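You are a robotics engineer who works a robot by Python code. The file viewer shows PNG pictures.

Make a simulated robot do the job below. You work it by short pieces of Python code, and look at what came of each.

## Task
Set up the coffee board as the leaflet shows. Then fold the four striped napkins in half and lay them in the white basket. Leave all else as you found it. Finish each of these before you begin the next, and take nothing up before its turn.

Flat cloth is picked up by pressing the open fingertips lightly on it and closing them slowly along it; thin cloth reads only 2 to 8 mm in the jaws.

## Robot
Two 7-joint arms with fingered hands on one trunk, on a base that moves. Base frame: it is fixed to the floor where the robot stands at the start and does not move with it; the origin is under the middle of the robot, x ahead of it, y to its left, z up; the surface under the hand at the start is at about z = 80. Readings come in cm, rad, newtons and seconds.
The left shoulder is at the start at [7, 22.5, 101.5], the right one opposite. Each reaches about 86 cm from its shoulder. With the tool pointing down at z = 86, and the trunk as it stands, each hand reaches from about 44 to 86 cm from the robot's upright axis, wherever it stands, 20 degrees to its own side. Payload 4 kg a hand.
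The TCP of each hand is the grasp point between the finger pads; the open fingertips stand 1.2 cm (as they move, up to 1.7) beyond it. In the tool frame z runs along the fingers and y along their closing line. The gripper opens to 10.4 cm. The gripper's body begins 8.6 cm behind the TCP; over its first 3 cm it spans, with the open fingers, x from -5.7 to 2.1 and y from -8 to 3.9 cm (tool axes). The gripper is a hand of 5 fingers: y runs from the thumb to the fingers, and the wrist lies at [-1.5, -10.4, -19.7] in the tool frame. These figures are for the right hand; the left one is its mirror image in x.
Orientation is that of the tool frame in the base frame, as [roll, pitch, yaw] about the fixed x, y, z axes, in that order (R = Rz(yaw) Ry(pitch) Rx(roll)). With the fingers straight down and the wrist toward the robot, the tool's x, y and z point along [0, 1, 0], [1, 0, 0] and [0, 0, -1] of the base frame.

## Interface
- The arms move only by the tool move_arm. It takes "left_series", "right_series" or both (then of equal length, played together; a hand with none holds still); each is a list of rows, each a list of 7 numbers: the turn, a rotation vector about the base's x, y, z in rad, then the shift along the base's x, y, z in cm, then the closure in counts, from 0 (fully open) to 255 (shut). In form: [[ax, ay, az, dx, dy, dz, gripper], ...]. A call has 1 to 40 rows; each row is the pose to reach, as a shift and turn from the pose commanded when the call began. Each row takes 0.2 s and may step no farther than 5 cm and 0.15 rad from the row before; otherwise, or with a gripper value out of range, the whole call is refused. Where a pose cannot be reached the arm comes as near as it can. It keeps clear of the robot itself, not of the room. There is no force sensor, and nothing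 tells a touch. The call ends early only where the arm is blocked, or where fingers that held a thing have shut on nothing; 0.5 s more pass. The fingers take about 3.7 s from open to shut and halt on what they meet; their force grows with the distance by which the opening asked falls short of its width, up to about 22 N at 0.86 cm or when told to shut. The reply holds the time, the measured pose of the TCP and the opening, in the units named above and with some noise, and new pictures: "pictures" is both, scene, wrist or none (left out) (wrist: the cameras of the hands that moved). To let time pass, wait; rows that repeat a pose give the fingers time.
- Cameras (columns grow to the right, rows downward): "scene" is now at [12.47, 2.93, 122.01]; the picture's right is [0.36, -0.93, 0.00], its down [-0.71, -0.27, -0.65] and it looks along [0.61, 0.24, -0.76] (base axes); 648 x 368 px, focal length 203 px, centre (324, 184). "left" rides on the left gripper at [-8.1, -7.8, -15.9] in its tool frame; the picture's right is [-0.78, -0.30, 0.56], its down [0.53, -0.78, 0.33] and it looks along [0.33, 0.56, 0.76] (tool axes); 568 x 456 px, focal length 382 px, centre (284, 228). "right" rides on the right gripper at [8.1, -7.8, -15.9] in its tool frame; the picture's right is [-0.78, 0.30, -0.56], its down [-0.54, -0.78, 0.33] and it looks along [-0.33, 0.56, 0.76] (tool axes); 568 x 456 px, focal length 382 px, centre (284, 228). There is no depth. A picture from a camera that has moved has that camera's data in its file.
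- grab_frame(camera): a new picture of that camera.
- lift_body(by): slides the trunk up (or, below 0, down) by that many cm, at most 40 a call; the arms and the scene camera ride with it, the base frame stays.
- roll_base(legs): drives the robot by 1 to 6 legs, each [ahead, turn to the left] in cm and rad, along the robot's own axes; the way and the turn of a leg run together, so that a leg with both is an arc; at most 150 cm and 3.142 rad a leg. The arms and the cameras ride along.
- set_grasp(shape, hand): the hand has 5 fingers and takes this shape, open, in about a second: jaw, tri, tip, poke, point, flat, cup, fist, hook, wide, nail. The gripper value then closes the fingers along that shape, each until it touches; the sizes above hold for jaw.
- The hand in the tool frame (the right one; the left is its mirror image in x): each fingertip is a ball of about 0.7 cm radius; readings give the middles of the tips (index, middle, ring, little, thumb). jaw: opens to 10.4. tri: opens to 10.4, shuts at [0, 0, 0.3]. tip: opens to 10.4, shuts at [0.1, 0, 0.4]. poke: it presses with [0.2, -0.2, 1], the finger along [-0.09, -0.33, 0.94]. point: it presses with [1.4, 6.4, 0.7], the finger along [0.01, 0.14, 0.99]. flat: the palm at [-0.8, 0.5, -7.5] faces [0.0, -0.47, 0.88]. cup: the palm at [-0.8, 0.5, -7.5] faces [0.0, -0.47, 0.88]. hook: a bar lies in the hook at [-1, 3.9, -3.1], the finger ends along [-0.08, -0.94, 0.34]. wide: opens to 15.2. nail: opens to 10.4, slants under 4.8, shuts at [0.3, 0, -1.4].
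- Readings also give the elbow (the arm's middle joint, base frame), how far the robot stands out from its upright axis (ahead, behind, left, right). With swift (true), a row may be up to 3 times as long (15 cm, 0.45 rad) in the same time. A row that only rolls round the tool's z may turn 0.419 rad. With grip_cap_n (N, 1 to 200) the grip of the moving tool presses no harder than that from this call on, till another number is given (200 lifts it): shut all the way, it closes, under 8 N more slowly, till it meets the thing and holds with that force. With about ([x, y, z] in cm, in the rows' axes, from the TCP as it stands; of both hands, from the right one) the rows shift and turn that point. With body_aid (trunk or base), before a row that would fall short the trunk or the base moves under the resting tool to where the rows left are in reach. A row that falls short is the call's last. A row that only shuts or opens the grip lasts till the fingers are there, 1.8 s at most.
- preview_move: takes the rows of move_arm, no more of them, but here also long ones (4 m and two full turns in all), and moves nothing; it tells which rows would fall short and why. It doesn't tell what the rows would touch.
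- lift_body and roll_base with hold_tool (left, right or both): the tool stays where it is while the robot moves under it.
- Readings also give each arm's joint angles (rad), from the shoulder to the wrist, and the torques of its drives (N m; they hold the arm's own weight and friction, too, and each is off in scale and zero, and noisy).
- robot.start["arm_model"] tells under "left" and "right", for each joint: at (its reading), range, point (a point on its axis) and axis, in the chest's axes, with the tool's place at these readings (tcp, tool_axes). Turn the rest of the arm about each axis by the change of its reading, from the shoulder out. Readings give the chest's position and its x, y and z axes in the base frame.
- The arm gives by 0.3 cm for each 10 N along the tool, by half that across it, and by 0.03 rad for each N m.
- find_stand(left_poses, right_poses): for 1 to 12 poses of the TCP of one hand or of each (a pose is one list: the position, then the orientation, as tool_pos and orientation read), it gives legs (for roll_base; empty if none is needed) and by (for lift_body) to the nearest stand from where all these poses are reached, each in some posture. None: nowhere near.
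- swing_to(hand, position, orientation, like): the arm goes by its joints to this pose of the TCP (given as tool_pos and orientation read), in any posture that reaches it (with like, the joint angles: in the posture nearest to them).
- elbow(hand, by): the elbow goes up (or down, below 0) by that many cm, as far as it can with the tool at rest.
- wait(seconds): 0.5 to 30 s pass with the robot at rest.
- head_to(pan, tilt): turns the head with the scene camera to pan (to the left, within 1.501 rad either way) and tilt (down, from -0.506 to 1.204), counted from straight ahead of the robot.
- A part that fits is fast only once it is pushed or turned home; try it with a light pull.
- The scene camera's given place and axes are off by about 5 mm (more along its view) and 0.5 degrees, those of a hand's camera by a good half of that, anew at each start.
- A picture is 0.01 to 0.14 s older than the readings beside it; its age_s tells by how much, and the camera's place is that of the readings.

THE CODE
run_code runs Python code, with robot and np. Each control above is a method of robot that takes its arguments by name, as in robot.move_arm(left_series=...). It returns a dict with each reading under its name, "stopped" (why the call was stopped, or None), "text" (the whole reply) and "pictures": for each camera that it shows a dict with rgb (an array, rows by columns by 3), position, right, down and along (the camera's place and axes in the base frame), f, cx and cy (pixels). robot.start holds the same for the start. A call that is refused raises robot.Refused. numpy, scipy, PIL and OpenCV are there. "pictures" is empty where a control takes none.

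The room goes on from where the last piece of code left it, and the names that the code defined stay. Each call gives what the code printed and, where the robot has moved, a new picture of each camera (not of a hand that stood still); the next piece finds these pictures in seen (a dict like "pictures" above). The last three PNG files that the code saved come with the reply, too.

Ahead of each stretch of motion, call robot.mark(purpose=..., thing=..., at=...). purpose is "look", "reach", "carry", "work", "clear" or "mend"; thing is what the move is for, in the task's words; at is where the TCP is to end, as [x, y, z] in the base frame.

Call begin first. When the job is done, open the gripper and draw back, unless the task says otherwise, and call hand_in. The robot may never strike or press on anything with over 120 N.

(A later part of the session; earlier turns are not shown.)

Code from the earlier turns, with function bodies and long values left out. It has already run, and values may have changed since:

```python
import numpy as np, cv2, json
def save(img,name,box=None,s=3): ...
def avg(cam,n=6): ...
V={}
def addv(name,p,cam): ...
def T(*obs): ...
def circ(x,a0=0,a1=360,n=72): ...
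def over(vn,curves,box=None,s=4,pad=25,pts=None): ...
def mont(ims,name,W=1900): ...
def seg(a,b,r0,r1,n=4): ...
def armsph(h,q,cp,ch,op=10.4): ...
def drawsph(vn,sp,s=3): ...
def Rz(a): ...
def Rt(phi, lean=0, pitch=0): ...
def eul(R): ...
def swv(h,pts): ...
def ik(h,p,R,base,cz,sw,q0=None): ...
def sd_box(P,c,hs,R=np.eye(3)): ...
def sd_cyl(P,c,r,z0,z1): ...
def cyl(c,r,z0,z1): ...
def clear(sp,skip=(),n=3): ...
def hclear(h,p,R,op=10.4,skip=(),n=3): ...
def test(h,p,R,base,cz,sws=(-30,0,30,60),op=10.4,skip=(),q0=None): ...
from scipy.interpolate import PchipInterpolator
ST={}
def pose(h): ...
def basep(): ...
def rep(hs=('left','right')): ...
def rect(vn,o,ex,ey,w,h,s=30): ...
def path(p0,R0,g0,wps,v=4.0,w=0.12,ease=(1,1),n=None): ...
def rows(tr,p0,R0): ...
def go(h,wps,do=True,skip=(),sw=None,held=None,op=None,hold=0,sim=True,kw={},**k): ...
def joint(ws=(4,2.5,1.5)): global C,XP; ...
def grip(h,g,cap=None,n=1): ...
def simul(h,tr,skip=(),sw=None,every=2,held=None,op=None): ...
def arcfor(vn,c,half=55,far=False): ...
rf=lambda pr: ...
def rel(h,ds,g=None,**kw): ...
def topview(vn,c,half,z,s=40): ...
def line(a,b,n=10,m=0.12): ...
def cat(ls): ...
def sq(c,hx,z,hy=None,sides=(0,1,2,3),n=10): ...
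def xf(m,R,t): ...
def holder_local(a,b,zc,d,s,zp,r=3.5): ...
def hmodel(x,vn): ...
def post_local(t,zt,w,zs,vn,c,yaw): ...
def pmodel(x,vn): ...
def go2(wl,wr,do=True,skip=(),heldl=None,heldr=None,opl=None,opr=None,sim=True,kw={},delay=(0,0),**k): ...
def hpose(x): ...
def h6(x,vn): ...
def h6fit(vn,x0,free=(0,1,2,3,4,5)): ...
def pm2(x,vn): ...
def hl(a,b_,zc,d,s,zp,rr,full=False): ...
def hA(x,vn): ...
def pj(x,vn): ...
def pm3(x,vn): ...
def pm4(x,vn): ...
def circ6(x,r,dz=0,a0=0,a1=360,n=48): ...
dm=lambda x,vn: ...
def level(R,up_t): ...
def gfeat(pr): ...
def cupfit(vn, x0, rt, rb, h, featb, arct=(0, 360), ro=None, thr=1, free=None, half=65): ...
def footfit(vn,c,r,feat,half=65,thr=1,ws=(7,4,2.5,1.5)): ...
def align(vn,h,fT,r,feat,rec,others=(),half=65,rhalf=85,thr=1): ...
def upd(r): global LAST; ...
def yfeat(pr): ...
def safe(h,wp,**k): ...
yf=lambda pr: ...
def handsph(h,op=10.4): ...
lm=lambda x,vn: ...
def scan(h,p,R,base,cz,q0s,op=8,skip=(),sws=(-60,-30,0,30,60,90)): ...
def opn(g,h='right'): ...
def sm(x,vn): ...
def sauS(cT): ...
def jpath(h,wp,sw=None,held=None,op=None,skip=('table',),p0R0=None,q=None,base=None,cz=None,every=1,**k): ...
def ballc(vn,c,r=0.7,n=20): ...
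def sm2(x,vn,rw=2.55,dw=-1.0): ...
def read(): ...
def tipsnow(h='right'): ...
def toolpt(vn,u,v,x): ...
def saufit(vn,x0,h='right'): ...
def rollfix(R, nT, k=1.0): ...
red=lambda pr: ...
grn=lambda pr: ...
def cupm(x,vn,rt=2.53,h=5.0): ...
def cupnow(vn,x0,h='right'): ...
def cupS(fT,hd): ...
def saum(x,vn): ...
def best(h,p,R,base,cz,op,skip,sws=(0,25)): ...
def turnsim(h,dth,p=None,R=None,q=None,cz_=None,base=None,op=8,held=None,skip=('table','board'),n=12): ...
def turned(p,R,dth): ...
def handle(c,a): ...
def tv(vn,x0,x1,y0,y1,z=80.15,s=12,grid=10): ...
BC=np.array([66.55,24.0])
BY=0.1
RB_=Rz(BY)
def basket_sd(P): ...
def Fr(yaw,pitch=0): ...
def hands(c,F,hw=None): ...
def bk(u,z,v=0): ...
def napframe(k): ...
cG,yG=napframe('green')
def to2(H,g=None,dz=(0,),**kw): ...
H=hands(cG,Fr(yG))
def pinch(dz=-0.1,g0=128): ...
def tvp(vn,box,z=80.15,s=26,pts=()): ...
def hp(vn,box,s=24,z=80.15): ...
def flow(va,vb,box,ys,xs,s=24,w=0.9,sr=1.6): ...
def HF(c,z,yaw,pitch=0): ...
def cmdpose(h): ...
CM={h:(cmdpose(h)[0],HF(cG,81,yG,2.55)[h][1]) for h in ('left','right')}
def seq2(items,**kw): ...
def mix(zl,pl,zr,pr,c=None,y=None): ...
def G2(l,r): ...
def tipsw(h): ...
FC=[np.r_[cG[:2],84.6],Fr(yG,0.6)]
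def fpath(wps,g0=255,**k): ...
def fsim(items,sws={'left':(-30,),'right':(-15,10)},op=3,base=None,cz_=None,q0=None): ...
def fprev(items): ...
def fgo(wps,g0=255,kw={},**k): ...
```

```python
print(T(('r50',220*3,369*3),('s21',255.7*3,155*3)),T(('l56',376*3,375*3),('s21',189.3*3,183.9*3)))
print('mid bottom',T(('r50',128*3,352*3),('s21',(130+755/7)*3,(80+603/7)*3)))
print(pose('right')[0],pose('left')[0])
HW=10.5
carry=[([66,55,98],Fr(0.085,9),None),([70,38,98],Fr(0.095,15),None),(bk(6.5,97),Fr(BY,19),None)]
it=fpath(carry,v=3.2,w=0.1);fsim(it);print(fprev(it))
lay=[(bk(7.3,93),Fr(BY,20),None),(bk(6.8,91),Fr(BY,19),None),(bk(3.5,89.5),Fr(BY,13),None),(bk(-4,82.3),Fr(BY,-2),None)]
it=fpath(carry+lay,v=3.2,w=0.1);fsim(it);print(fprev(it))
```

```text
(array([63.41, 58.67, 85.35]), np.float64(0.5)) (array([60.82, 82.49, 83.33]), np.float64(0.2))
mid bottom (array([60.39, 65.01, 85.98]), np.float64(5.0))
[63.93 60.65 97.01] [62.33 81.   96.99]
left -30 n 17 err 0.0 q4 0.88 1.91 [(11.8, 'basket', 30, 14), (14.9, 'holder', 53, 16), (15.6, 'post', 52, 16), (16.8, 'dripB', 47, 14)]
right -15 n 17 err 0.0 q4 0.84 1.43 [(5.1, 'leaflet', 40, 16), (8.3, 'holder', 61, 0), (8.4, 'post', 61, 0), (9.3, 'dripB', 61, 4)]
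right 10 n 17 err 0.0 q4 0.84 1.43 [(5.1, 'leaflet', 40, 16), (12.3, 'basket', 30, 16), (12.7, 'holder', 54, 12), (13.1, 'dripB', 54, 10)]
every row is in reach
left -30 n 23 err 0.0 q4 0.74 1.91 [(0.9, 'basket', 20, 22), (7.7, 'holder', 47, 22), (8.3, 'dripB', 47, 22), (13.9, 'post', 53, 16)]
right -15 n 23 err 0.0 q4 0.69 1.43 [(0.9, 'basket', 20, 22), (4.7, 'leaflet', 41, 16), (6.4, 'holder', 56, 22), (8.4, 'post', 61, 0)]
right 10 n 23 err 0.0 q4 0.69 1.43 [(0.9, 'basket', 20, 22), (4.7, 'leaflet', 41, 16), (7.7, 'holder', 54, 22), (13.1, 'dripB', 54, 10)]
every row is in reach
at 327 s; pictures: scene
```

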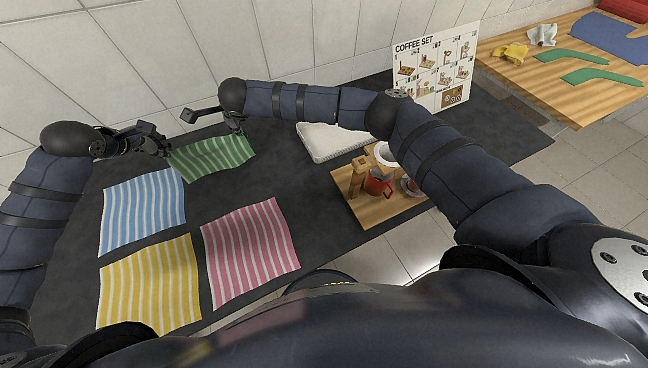

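```python
robot.mark(purpose='carry',thing='green striped napkin',at=list(map(float,hands(bk(-5,82.3),Fr(BY))['right'][0])))
carry=[([66,55,99.5],Fr(0.085,9),None),([70,38,99.8],Fr(0.095,15),None),(bk(6.5,99),Fr(BY,19),None)]
lay=[(bk(7.3,95),Fr(BY,20),None),(bk(6.6,92.8),Fr(BY,19),None),(bk(3.8,90.8),Fr(BY,13),None),(bk(-5,82.4),Fr(BY,-7),None)]
it=fpath(carry+lay,v=3.2,w=0.1);fsim(it[-10:],q0={'left':np.array([1.1,-0.16,-1.57,0.86,0.5,-1.1,1.48]),'right':np.array([0.96,0.68,-1.1,0.93,1.42,-0.73,-0.28])},op=2);print(fprev(it))
fgo(carry,v=3.0,w=0.1)
addv('s22',avg('scene',2),'scene');save(V['s22']['rgb'],'c.png',box=(270,50,440,190),s=7)
```

```text
left -30 n 10 err 0.0 q4 0.81 1.07 [(0.8, 'basket', 20, 9), (8.3, 'holder', 47, 9), (8.9, 'dripB', 47, 9), (15.1, 'post', 53, 2)]
right -15 n 10 err 0.0 q4 0.77 1.01 [(0.8, 'basket', 20, 9), (4.9, 'leaflet', 40, 2), (6.7, 'holder', 56, 9), (10.6, 'dripB', 57, 2)]
right 10 n 10 err 0.0 q4 0.77 1.01 [(0.8, 'basket', 20, 9), (4.9, 'leaflet', 40, 2), (8.0, 'holder', 54, 9)]
every row is in reach
NOTE ["left joints allow a turn about the tool's z of: [1.571, -0.349]", "right joints allow a turn about the tool's z of: [0.0, -0.349]"]
left off [ 0.02 -0.03  0.  ] [ 0.14 -0.03 -0.03] w 0.81 y [ 1.15  0.82 -0.2 ] z [99.17 99.05 98.96]
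right off [ 0.   -0.03 -0.04] [-0.18 -0.13  0.05] w 0.39 y [ 0.64  0.61 -0.6 ] z [98.86 98.93 98.68]
t 331.6 elb [27.7, 9.2, 116.4]
at 332 s; pictures: scene, right, left, c.png
```

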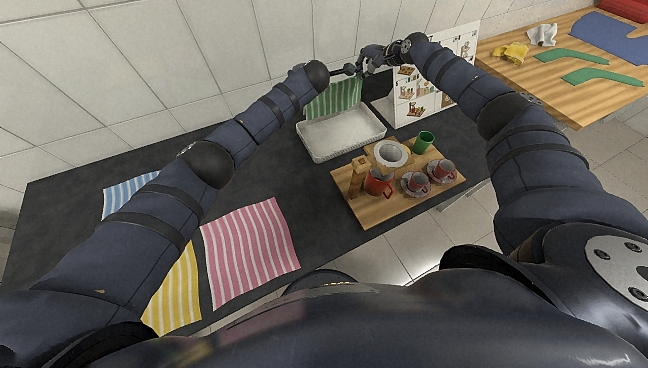

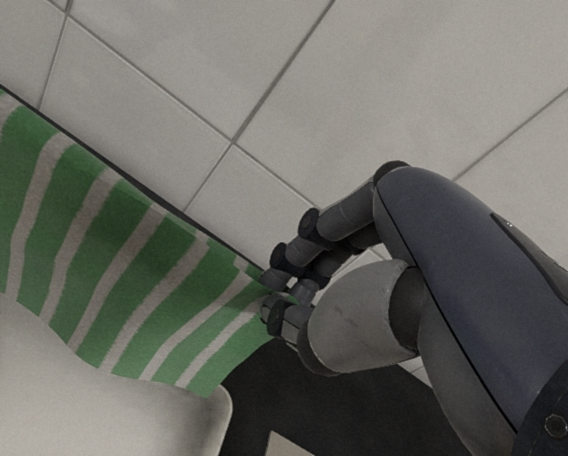

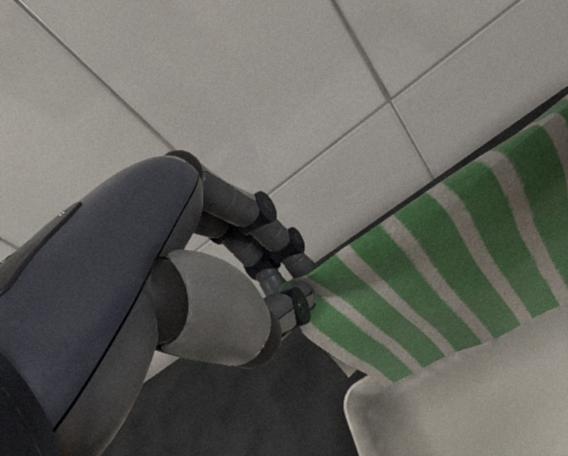

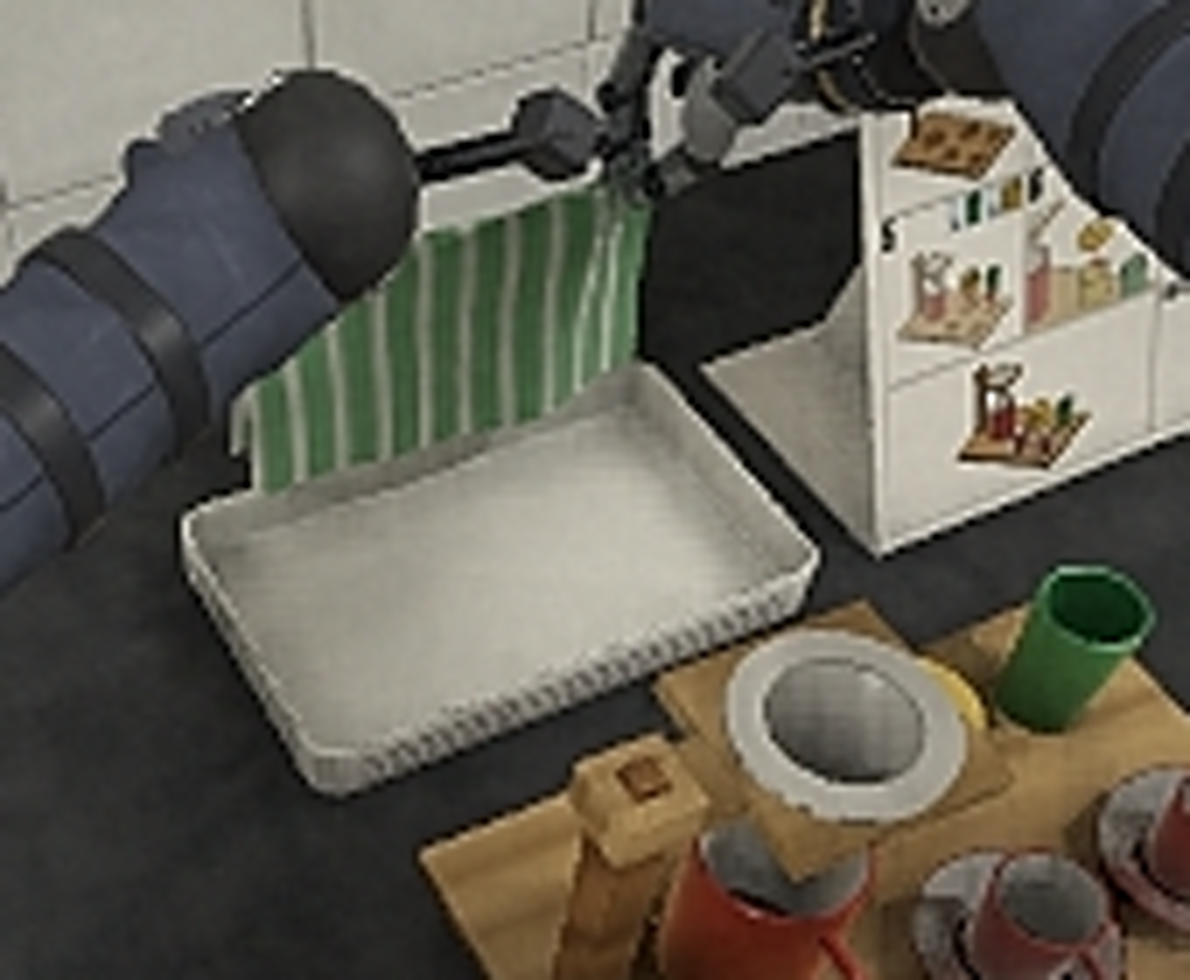

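```python
addv('l57',avg('left',3),'left');addv('r51',avg('right',3),'right');addv('s22',avg('scene',4),'scene')
def inb(p): return np.r_[(RB_.T@(np.array(p)-np.r_[BC,0]))]
for o in [(('l57',349*3,376*3),('s22',303.1*3,114.6*3)),(('l57',395*3,381*3),('s22',306.4*3,121*3)),(('r51',207*3,398*3),('s22',360.7*3,101*3))]:
    X,e=T(*o);print(inb(X),e)
save(V['l57']['rgb'],'b.png',box=(270,250,470,420),s=5);save(V['r51']['rgb'],'a.png',box=(110,250,310,420),s=5);save(V['s22']['rgb'],'c.png',box=(290,65,375,135),s=14)
```

```text
[ 7.43 12.82 89.28] 0.7
[ 8.23 11.31 84.67] 2.9
[  6.43 -12.4   87.41] 1.1
at 332 s; pictures: b.png, a.png, c.png
```

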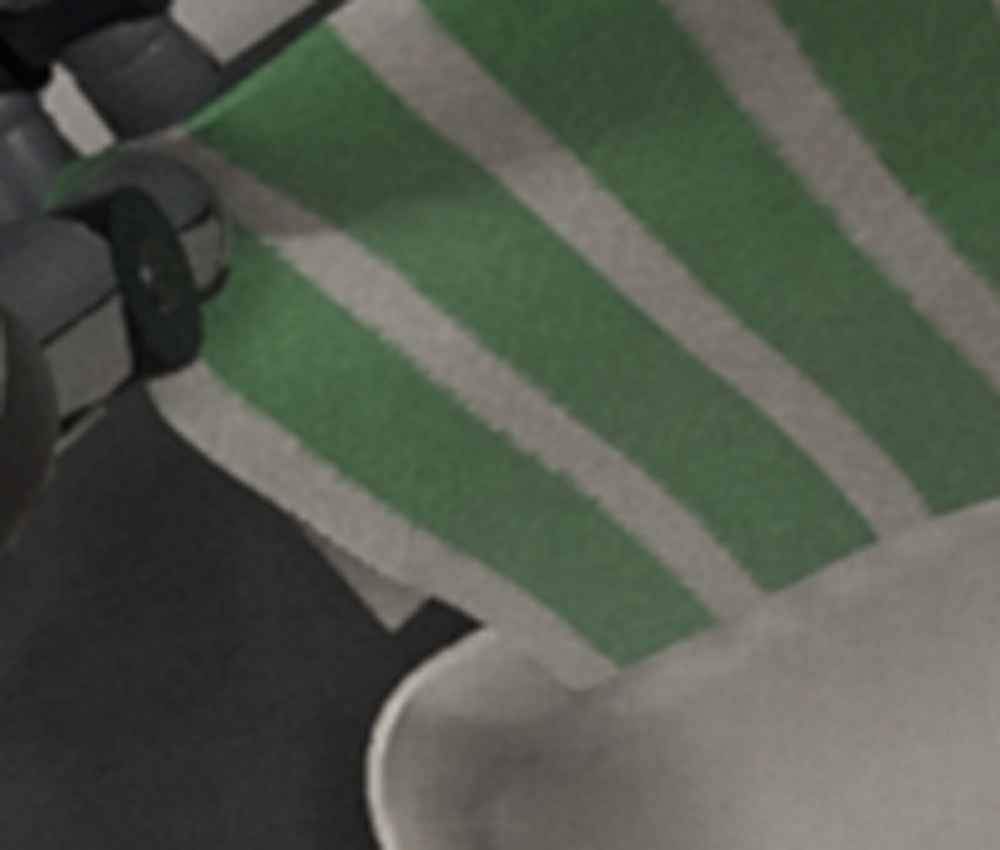

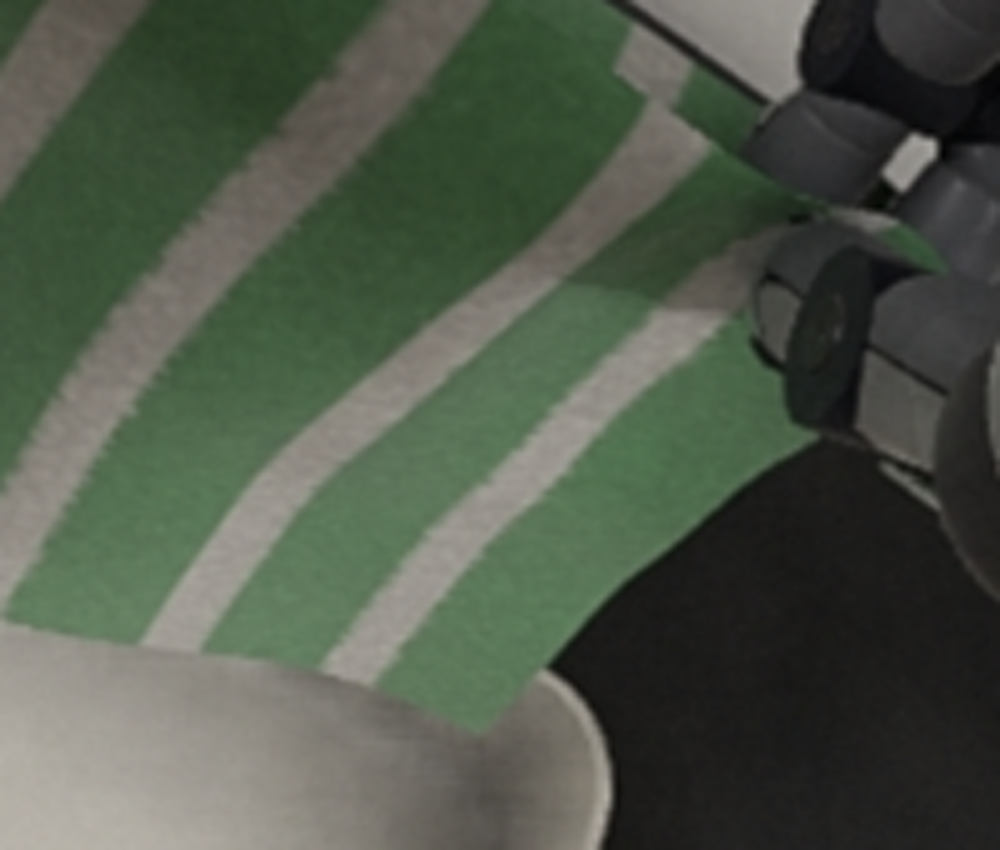

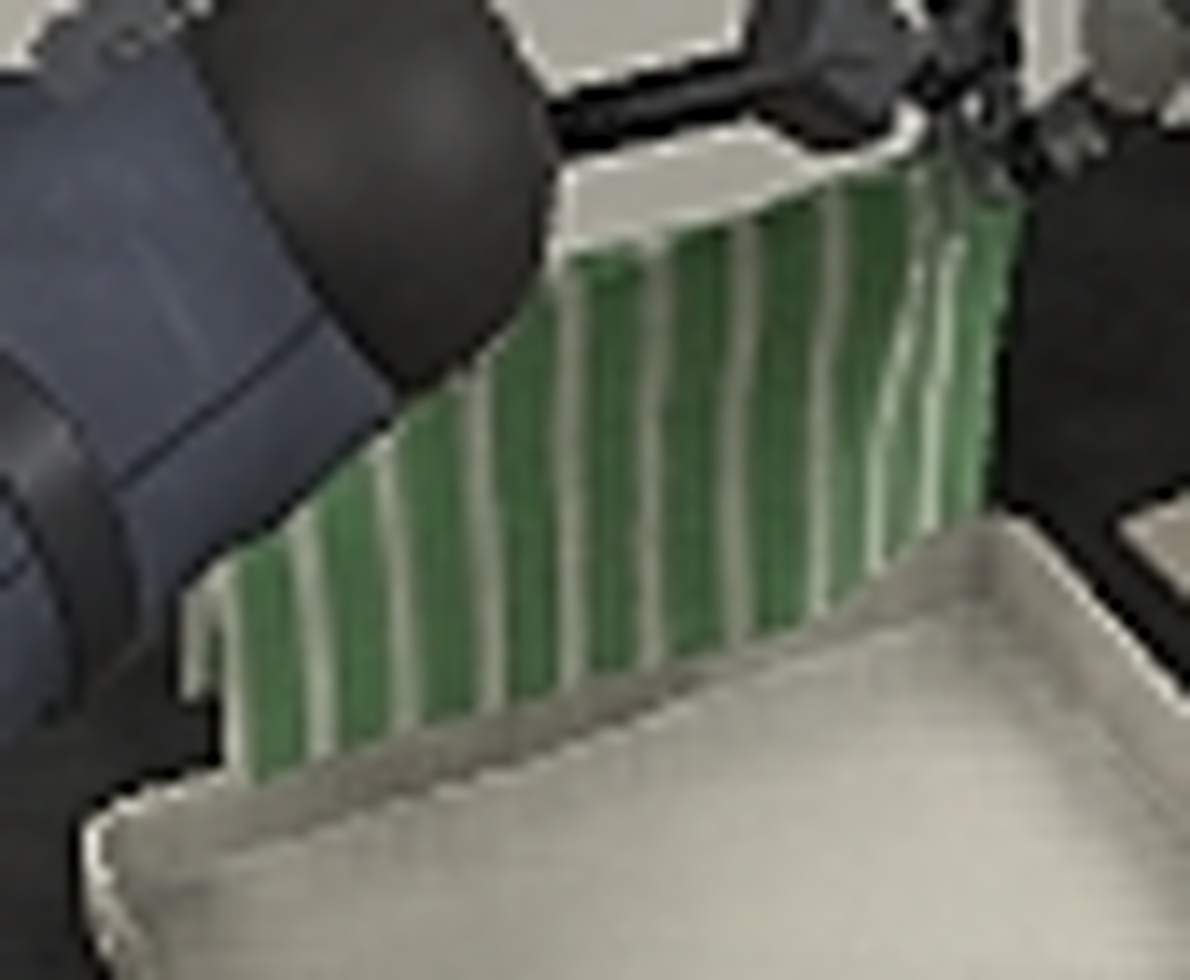

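```python
def lay2(keys,n,v=0,g=255,hw=None):
    # keys: (u_left,z_left,u_right,z_right,pitch)
    K=np.array(keys,float);s=np.r_[0,np.cumsum(np.linalg.norm(np.diff(K[:,:4],axis=0),axis=1))];f=PchipInterpolator(s,K)
    k=np.arange(n)+0.5;sp=np.minimum(1,np.minimum((k+0.3)/2,(n-k+0.2)/2.5));out=[]
    for y in f(np.cumsum(sp)/sp.sum()*s[-1]):
        F=Fr(BY,y[4]);out.append(({'left':hands(bk(y[0],y[1],v),F,hw)['left'],'right':hands(bk(y[2],y[3],v),F,hw)['right']},g))
    return out
keys=[(6.5,99,6.5,99,19),(7.2,95.5,7.2,96.5,20),(6.7,93,6.7,94.3,19),(6.0,90.2,6.0,92.2,16),(3.2,86.6,2.2,87.6,8),(-1.8,82.4,-3.8,82.4,-5)]
it=lay2(keys,22);t=fprev(it);print(t);assert 'every row' in t
seq2(it[:11])
addv('l58',avg('left',3),'left');addv('r52',avg('right',3),'right');addv('s23',avg('scene',4),'scene');save(V['s23']['rgb'],'c.png',box=(285,75,395,170),s=11)
print([inb(pose(h)[0]) for h in CM])
```

```text
every row is in reach
NOTE ["left joints allow a turn about the tool's z of: [0.873, -0.175]", "right joints allow a turn about the tool's z of: [0.0, -0.349]"]
left off [ 0.05 -0.11  0.05] [ 0.25 -0.27  0.09] w 0.81 y [ 1.15  0.82 -0.2 ] z [88.5  88.4  88.43]
right off [ 0.06 -0.03  0.05] [-0.41 -0.37  0.1 ] w 0.39 y [ 0.64  0.61 -0.6 ] z [89.96 90.03 89.91]
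t 335.3 elb [28.2, 11.1, 113.2]
[array([ 4.93, 10.39, 88.45]), array([  4.6 , -10.53,  90.13])]
at 335 s; pictures: scene, right, left, c.png
```

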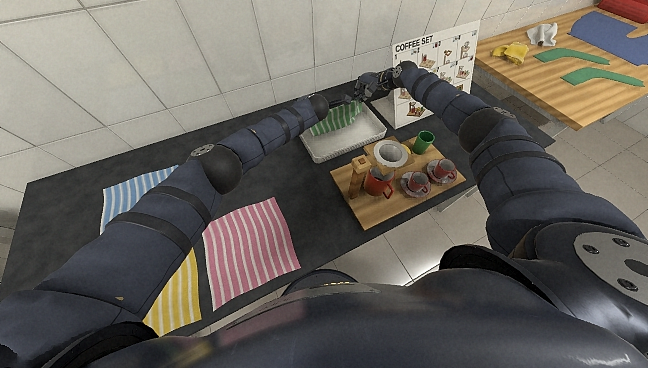

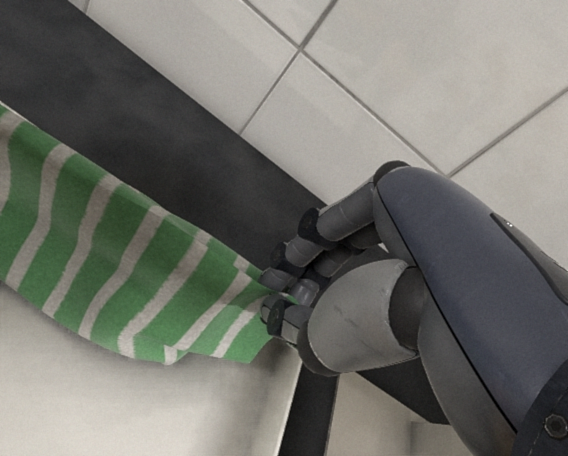

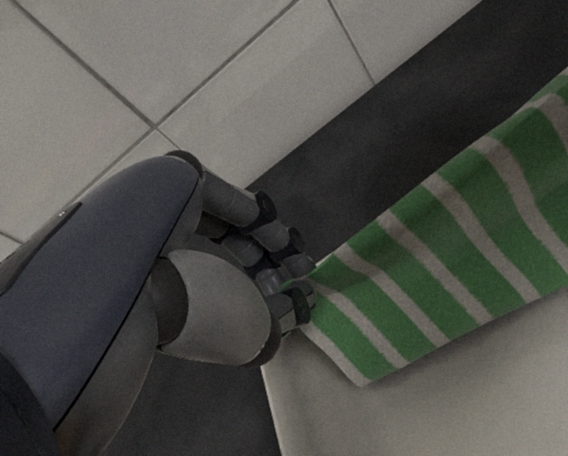

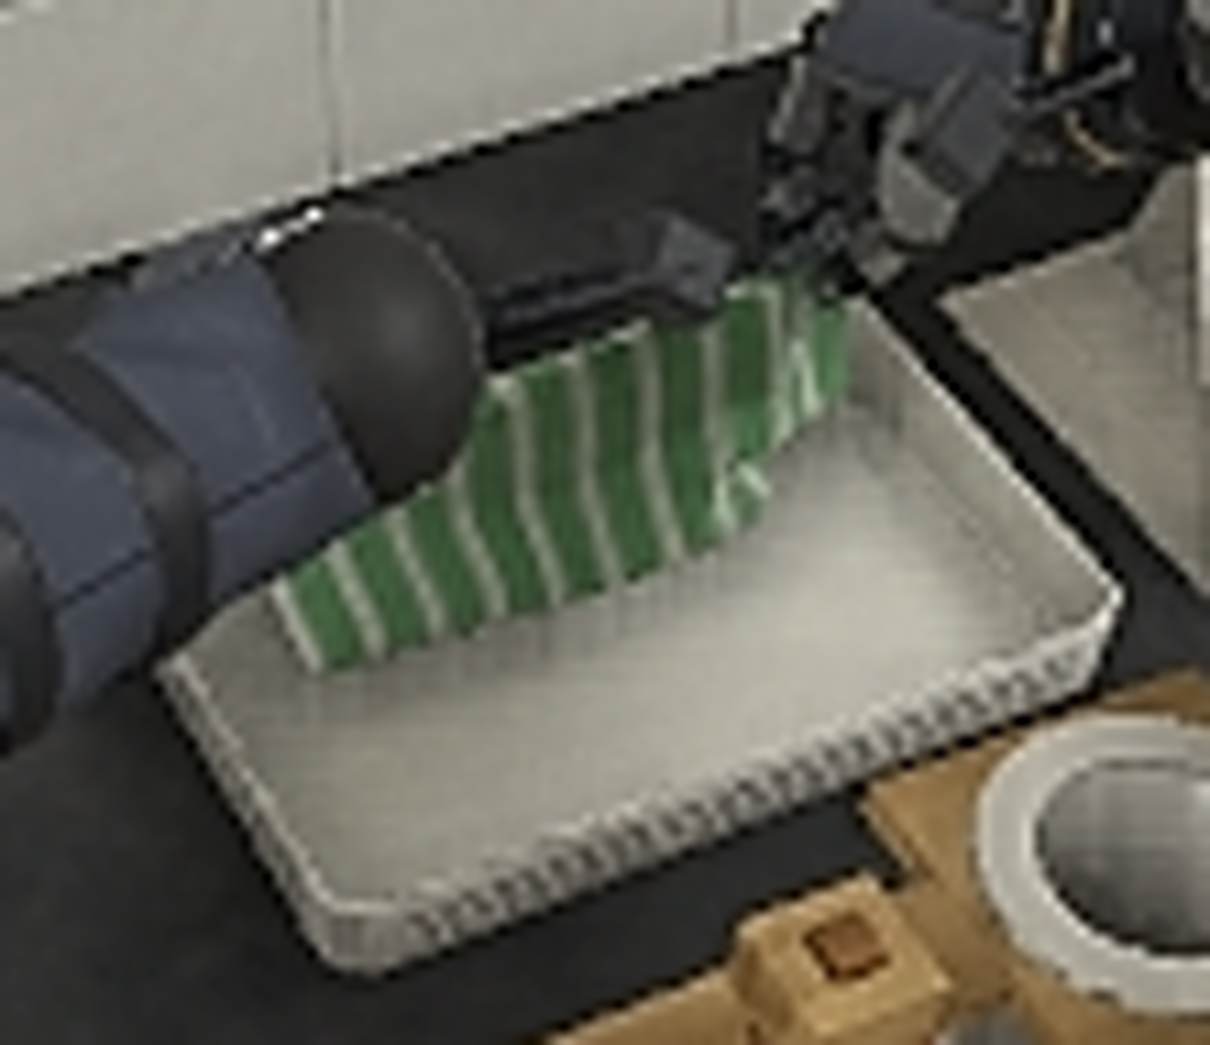

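```python
seq2(it[11:])
addv('l59',avg('left',3),'left');addv('r53',avg('right',3),'right');addv('s24',avg('scene',4),'scene');save(V['s24']['rgb'],'c.png',box=(285,75,395,170),s=11)
print([inb(pose(h)[0]) for h in CM])
```

```text
NOTE ["left joints allow a turn about the tool's z of: [0.873, -0.175]", "right joints allow a turn about the tool's z of: [1.745, -0.349]"]
left off [-0.   -0.06 -0.03] [ 0.23 -0.49 -0.01] w 0.81 y [ 1.15  0.82 -0.2 ] z [82.1  82.04 82.42]
right off [0.04 0.05 0.04] [-0.34 -0.34  0.06] w 0.39 y [ 0.64  0.61 -0.6 ] z [82.1  82.11 82.4 ]
t 338.0 elb [26.4, 9.6, 112.5]
[array([-1.81, 10.44, 82.37]), array([ -3.75, -10.46,  82.44])]
at 338 s; pictures: scene, right, left, c.png
```

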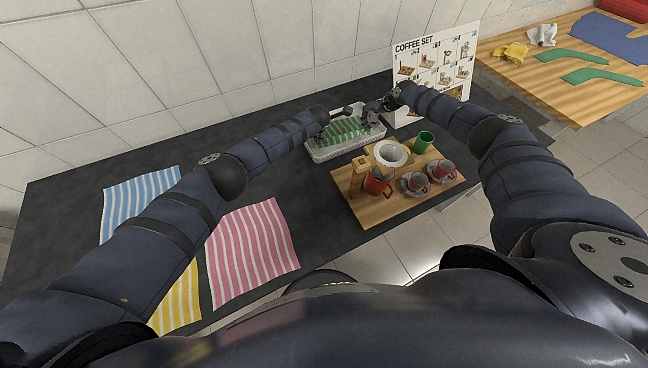

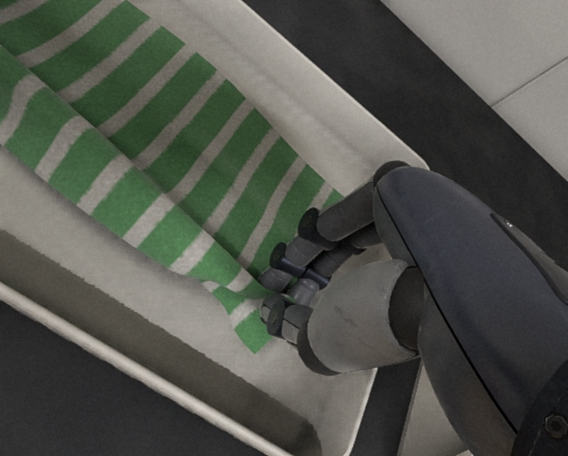

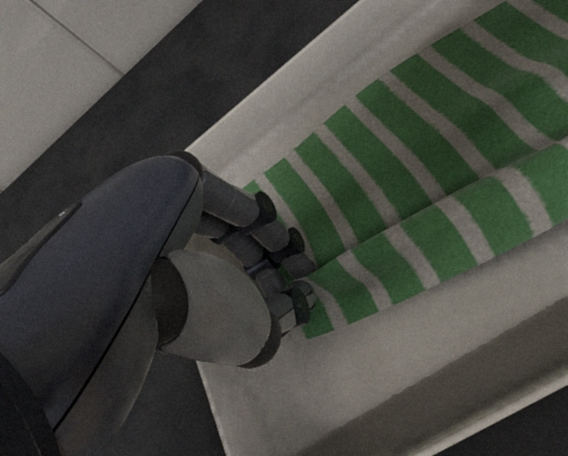

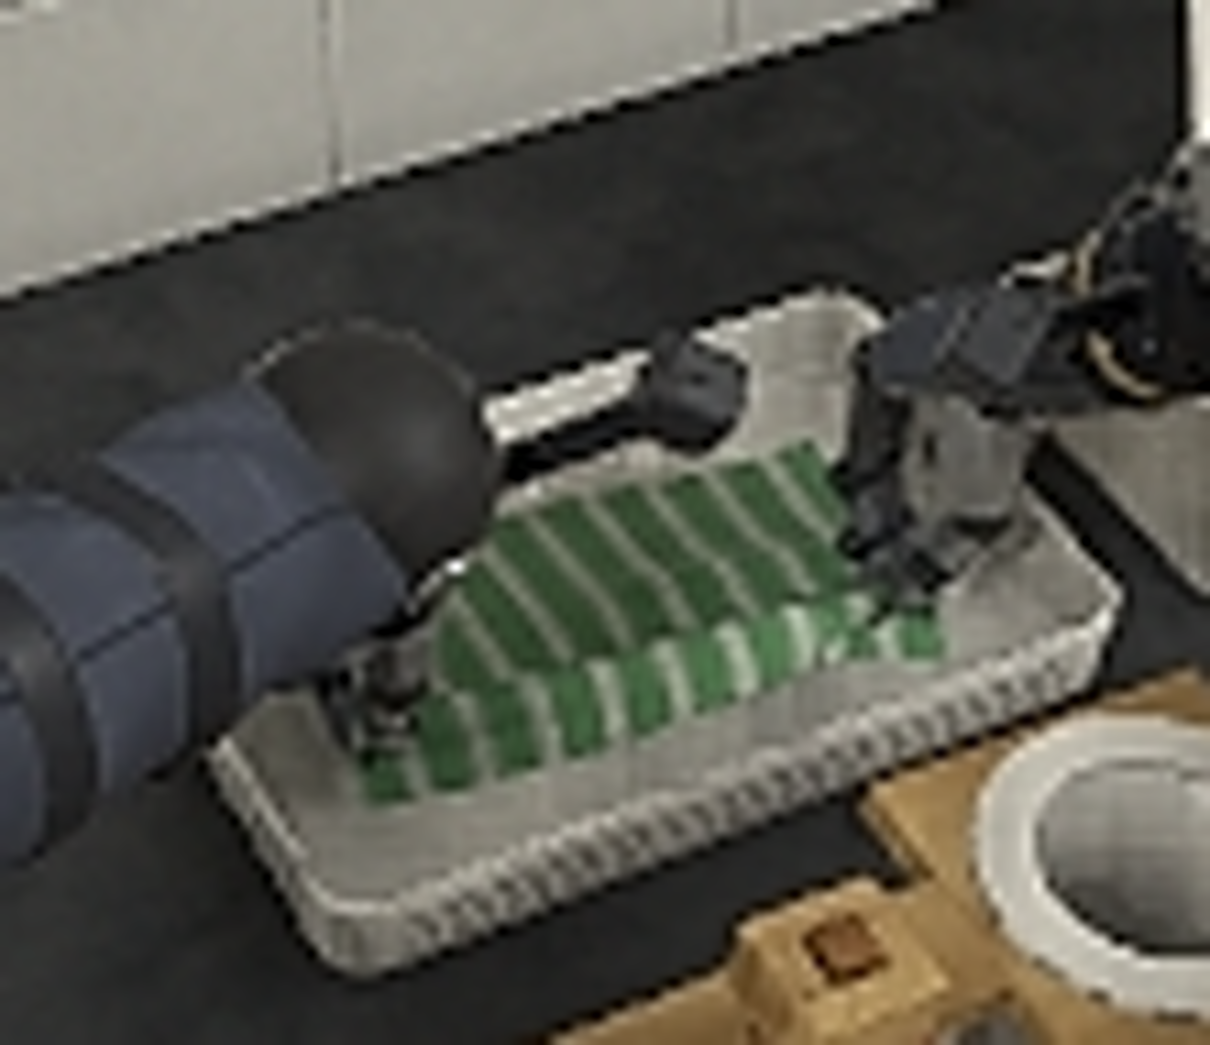

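```python
def tb(vn,z=80.5,s=24,pts=()):
    o=bk(11,z,17);im=rect(vn,o,RB_@[0,-1.,0],RB_@[-1.,0,0],34,22,s).copy()
    for u in range(-10,11,5):
        for v in range(-15,16,5): cv2.drawMarker(im,(int((17-v)*s),int((11-u)*s)),(0,255,255),cv2.MARKER_CROSS,6,1)
        cv2.putText(im,str(u),(0,int((11-u)*s)+4),0,0.45,(255,255,0),1)
    for v in range(-15,16,5): cv2.putText(im,str(v),(int((17-v)*s)-8,10),0,0.45,(255,255,0),1)
    cv2.putText(im,vn,(24,28),0,0.5,(255,255,0),1);return im
mont([tb('l59'),tb('r53'),tb('s24'),tb('s23'),tb('l58'),tb('r52')],'m.png')
save(V['r53']['rgb'],'a.png',box=(140,220,340,400),s=6);save(V['r52']['rgb'],'b.png',box=(90,230,310,400),s=6)
```

```text
at 338 s; pictures: m.png, a.png, b.png
```

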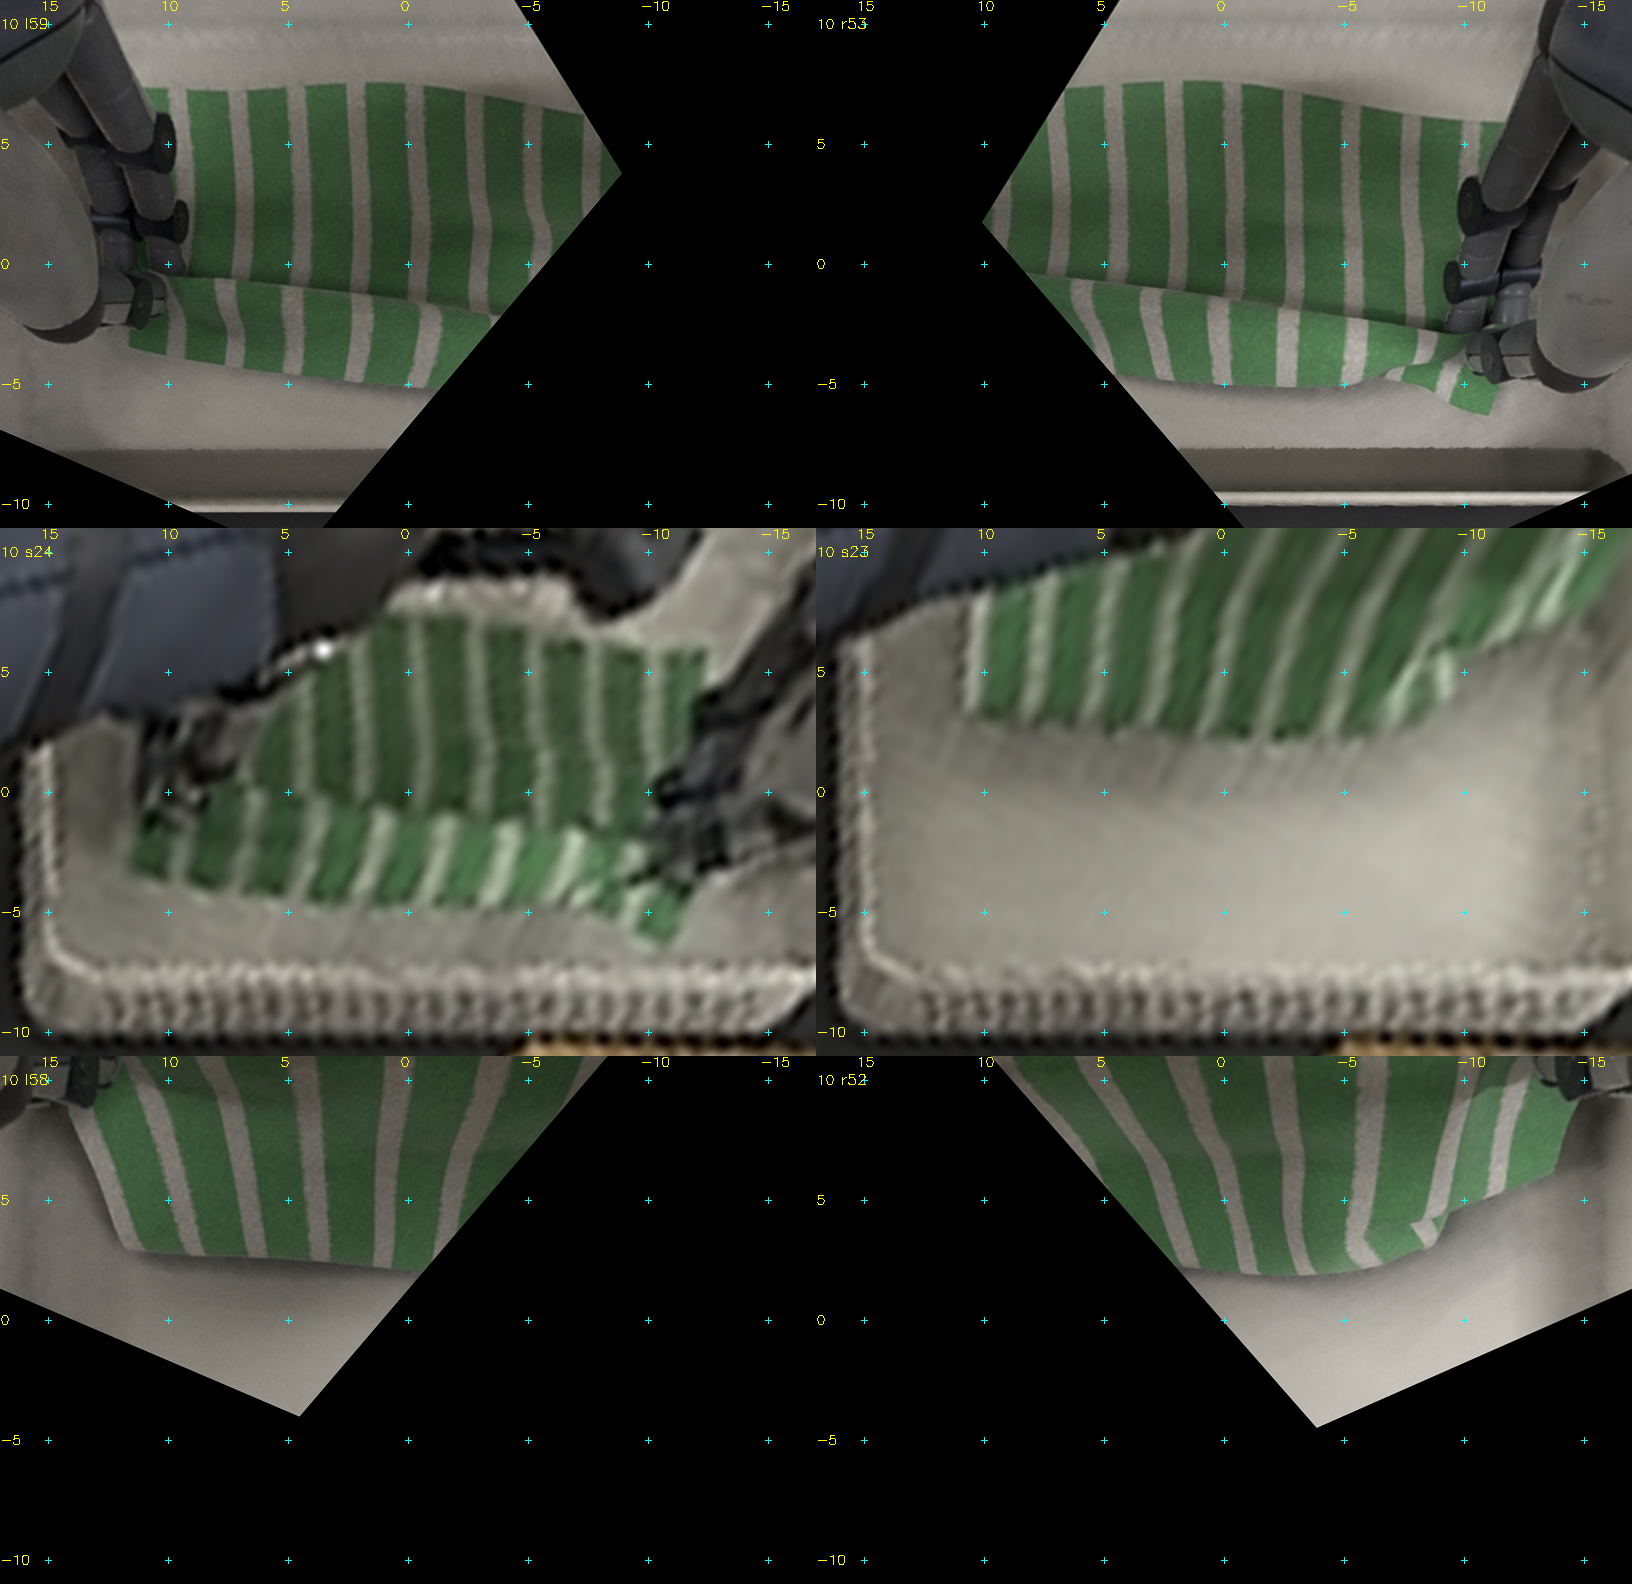

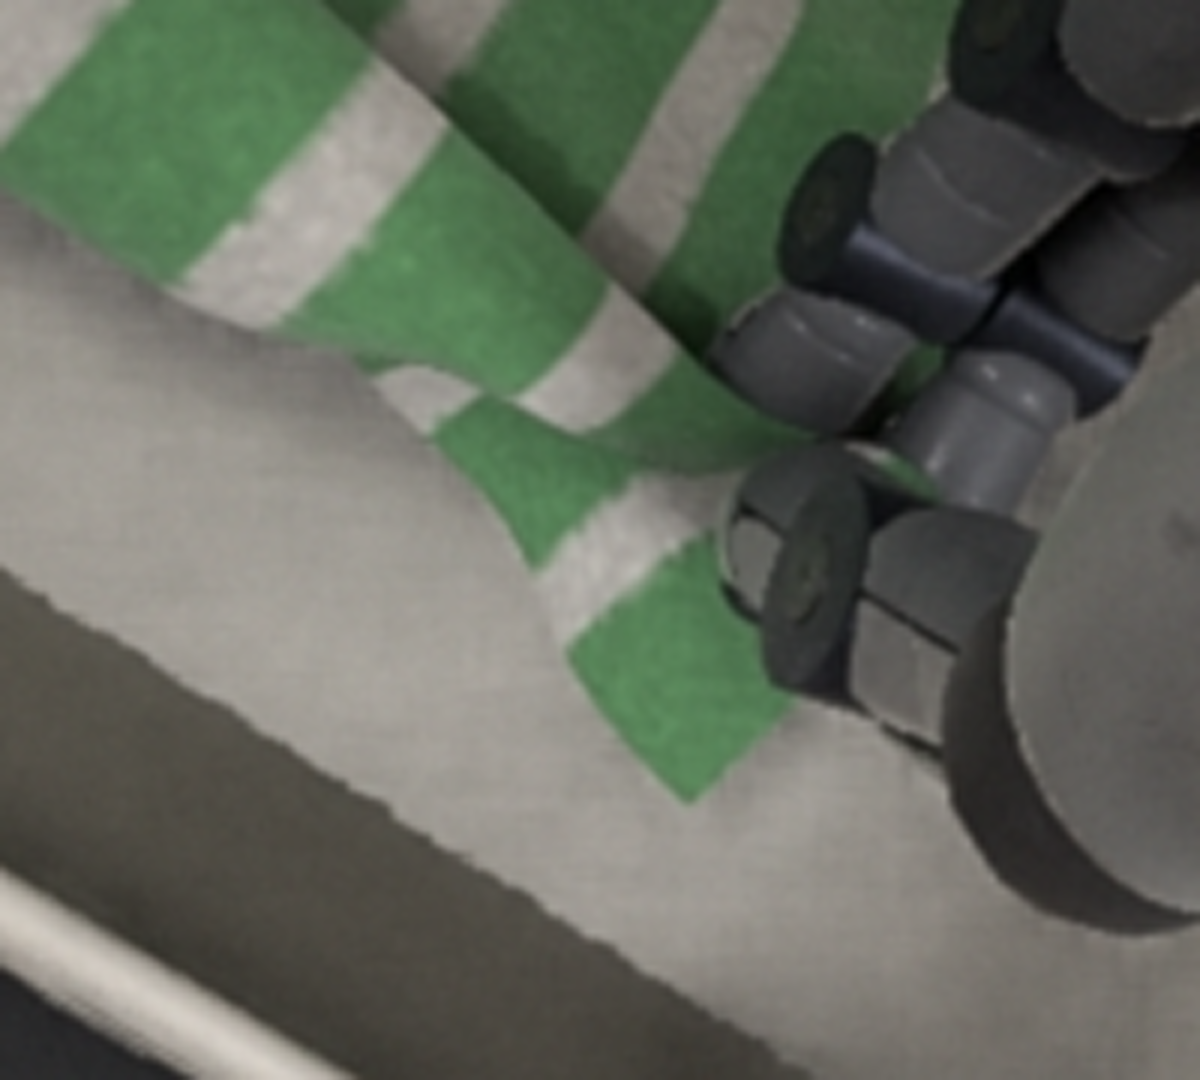

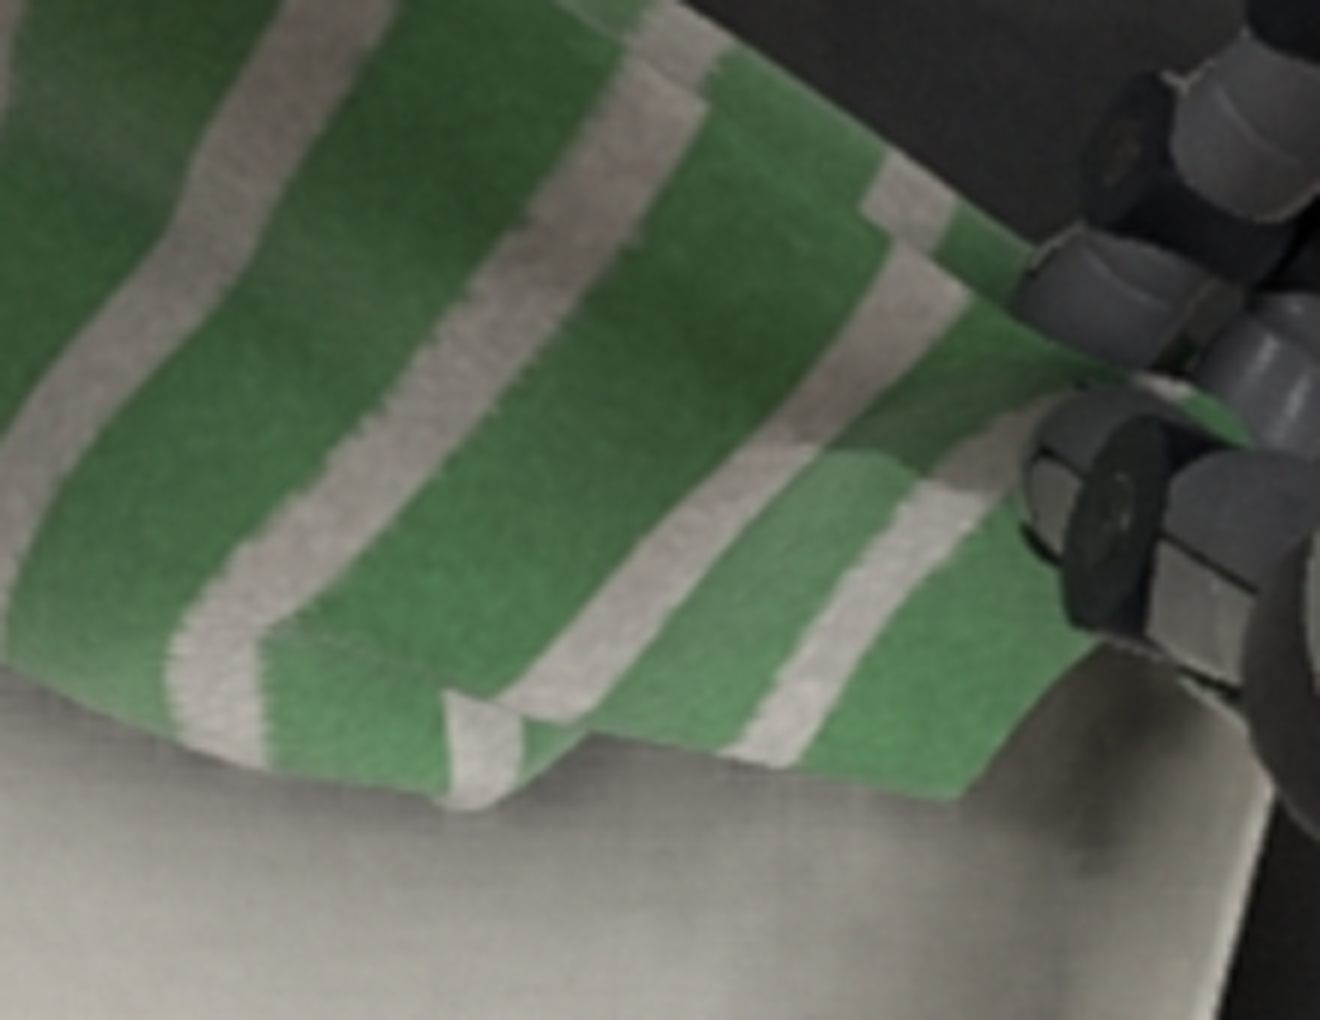

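```python
it=lay2([keys[-1],(-2.4,82.45,-5.2,82.8,-11),(-3.0,82.5,-6.4,83.05,-15)],7);fsim(it[-2:],op=1);t=fprev(it);print(t);assert 'every row' in t
seq2(it)
addv('l60',avg('left',3),'left');addv('r54',avg('right',3),'right');addv('s25',avg('scene',4),'scene')
mont([tb('l60'),tb('r54'),tb('s25')],'m.png')
```

```text
left -30 n 2 err 0.0 q4 0.51 0.52 [(0.4, 'basket', 20, 1), (12.4, 'holder', 53, 0), (13.3, 'post', 53, 0)]
right -15 n 2 err 0.0 q4 0.79 0.79 [(0.9, 'basket', 29, 1), (5.1, 'leaflet', 40, 0), (7.2, 'holder', 56, 0)]
right 10 n 2 err 0.0 q4 0.79 0.79 [(0.9, 'basket', 29, 1), (5.1, 'leaflet', 40, 0), (8.6, 'holder', 54, 0)]
every row is in reach
NOTE ["left joints allow a turn about the tool's z of: [0.873, 0.0]", "right joints allow a turn about the tool's z of: [1.571, -0.349]"]
left off [ 0.   -0.13 -0.04] [ 0.2  -0.25 -0.16] w 0.81 y [ 1.25  0.82 -0.2 ] z [82.02 81.98 82.55]
right off [0.04 0.06 0.03] [-0.15 -0.28  0.01] w 0.39 y [ 0.64  0.61 -0.6 ] z [82.66 82.63 83.15]
t 339.7 elb [27.3, 10.0, 113.7]
at 340 s; pictures: scene, right, left, m.png
```

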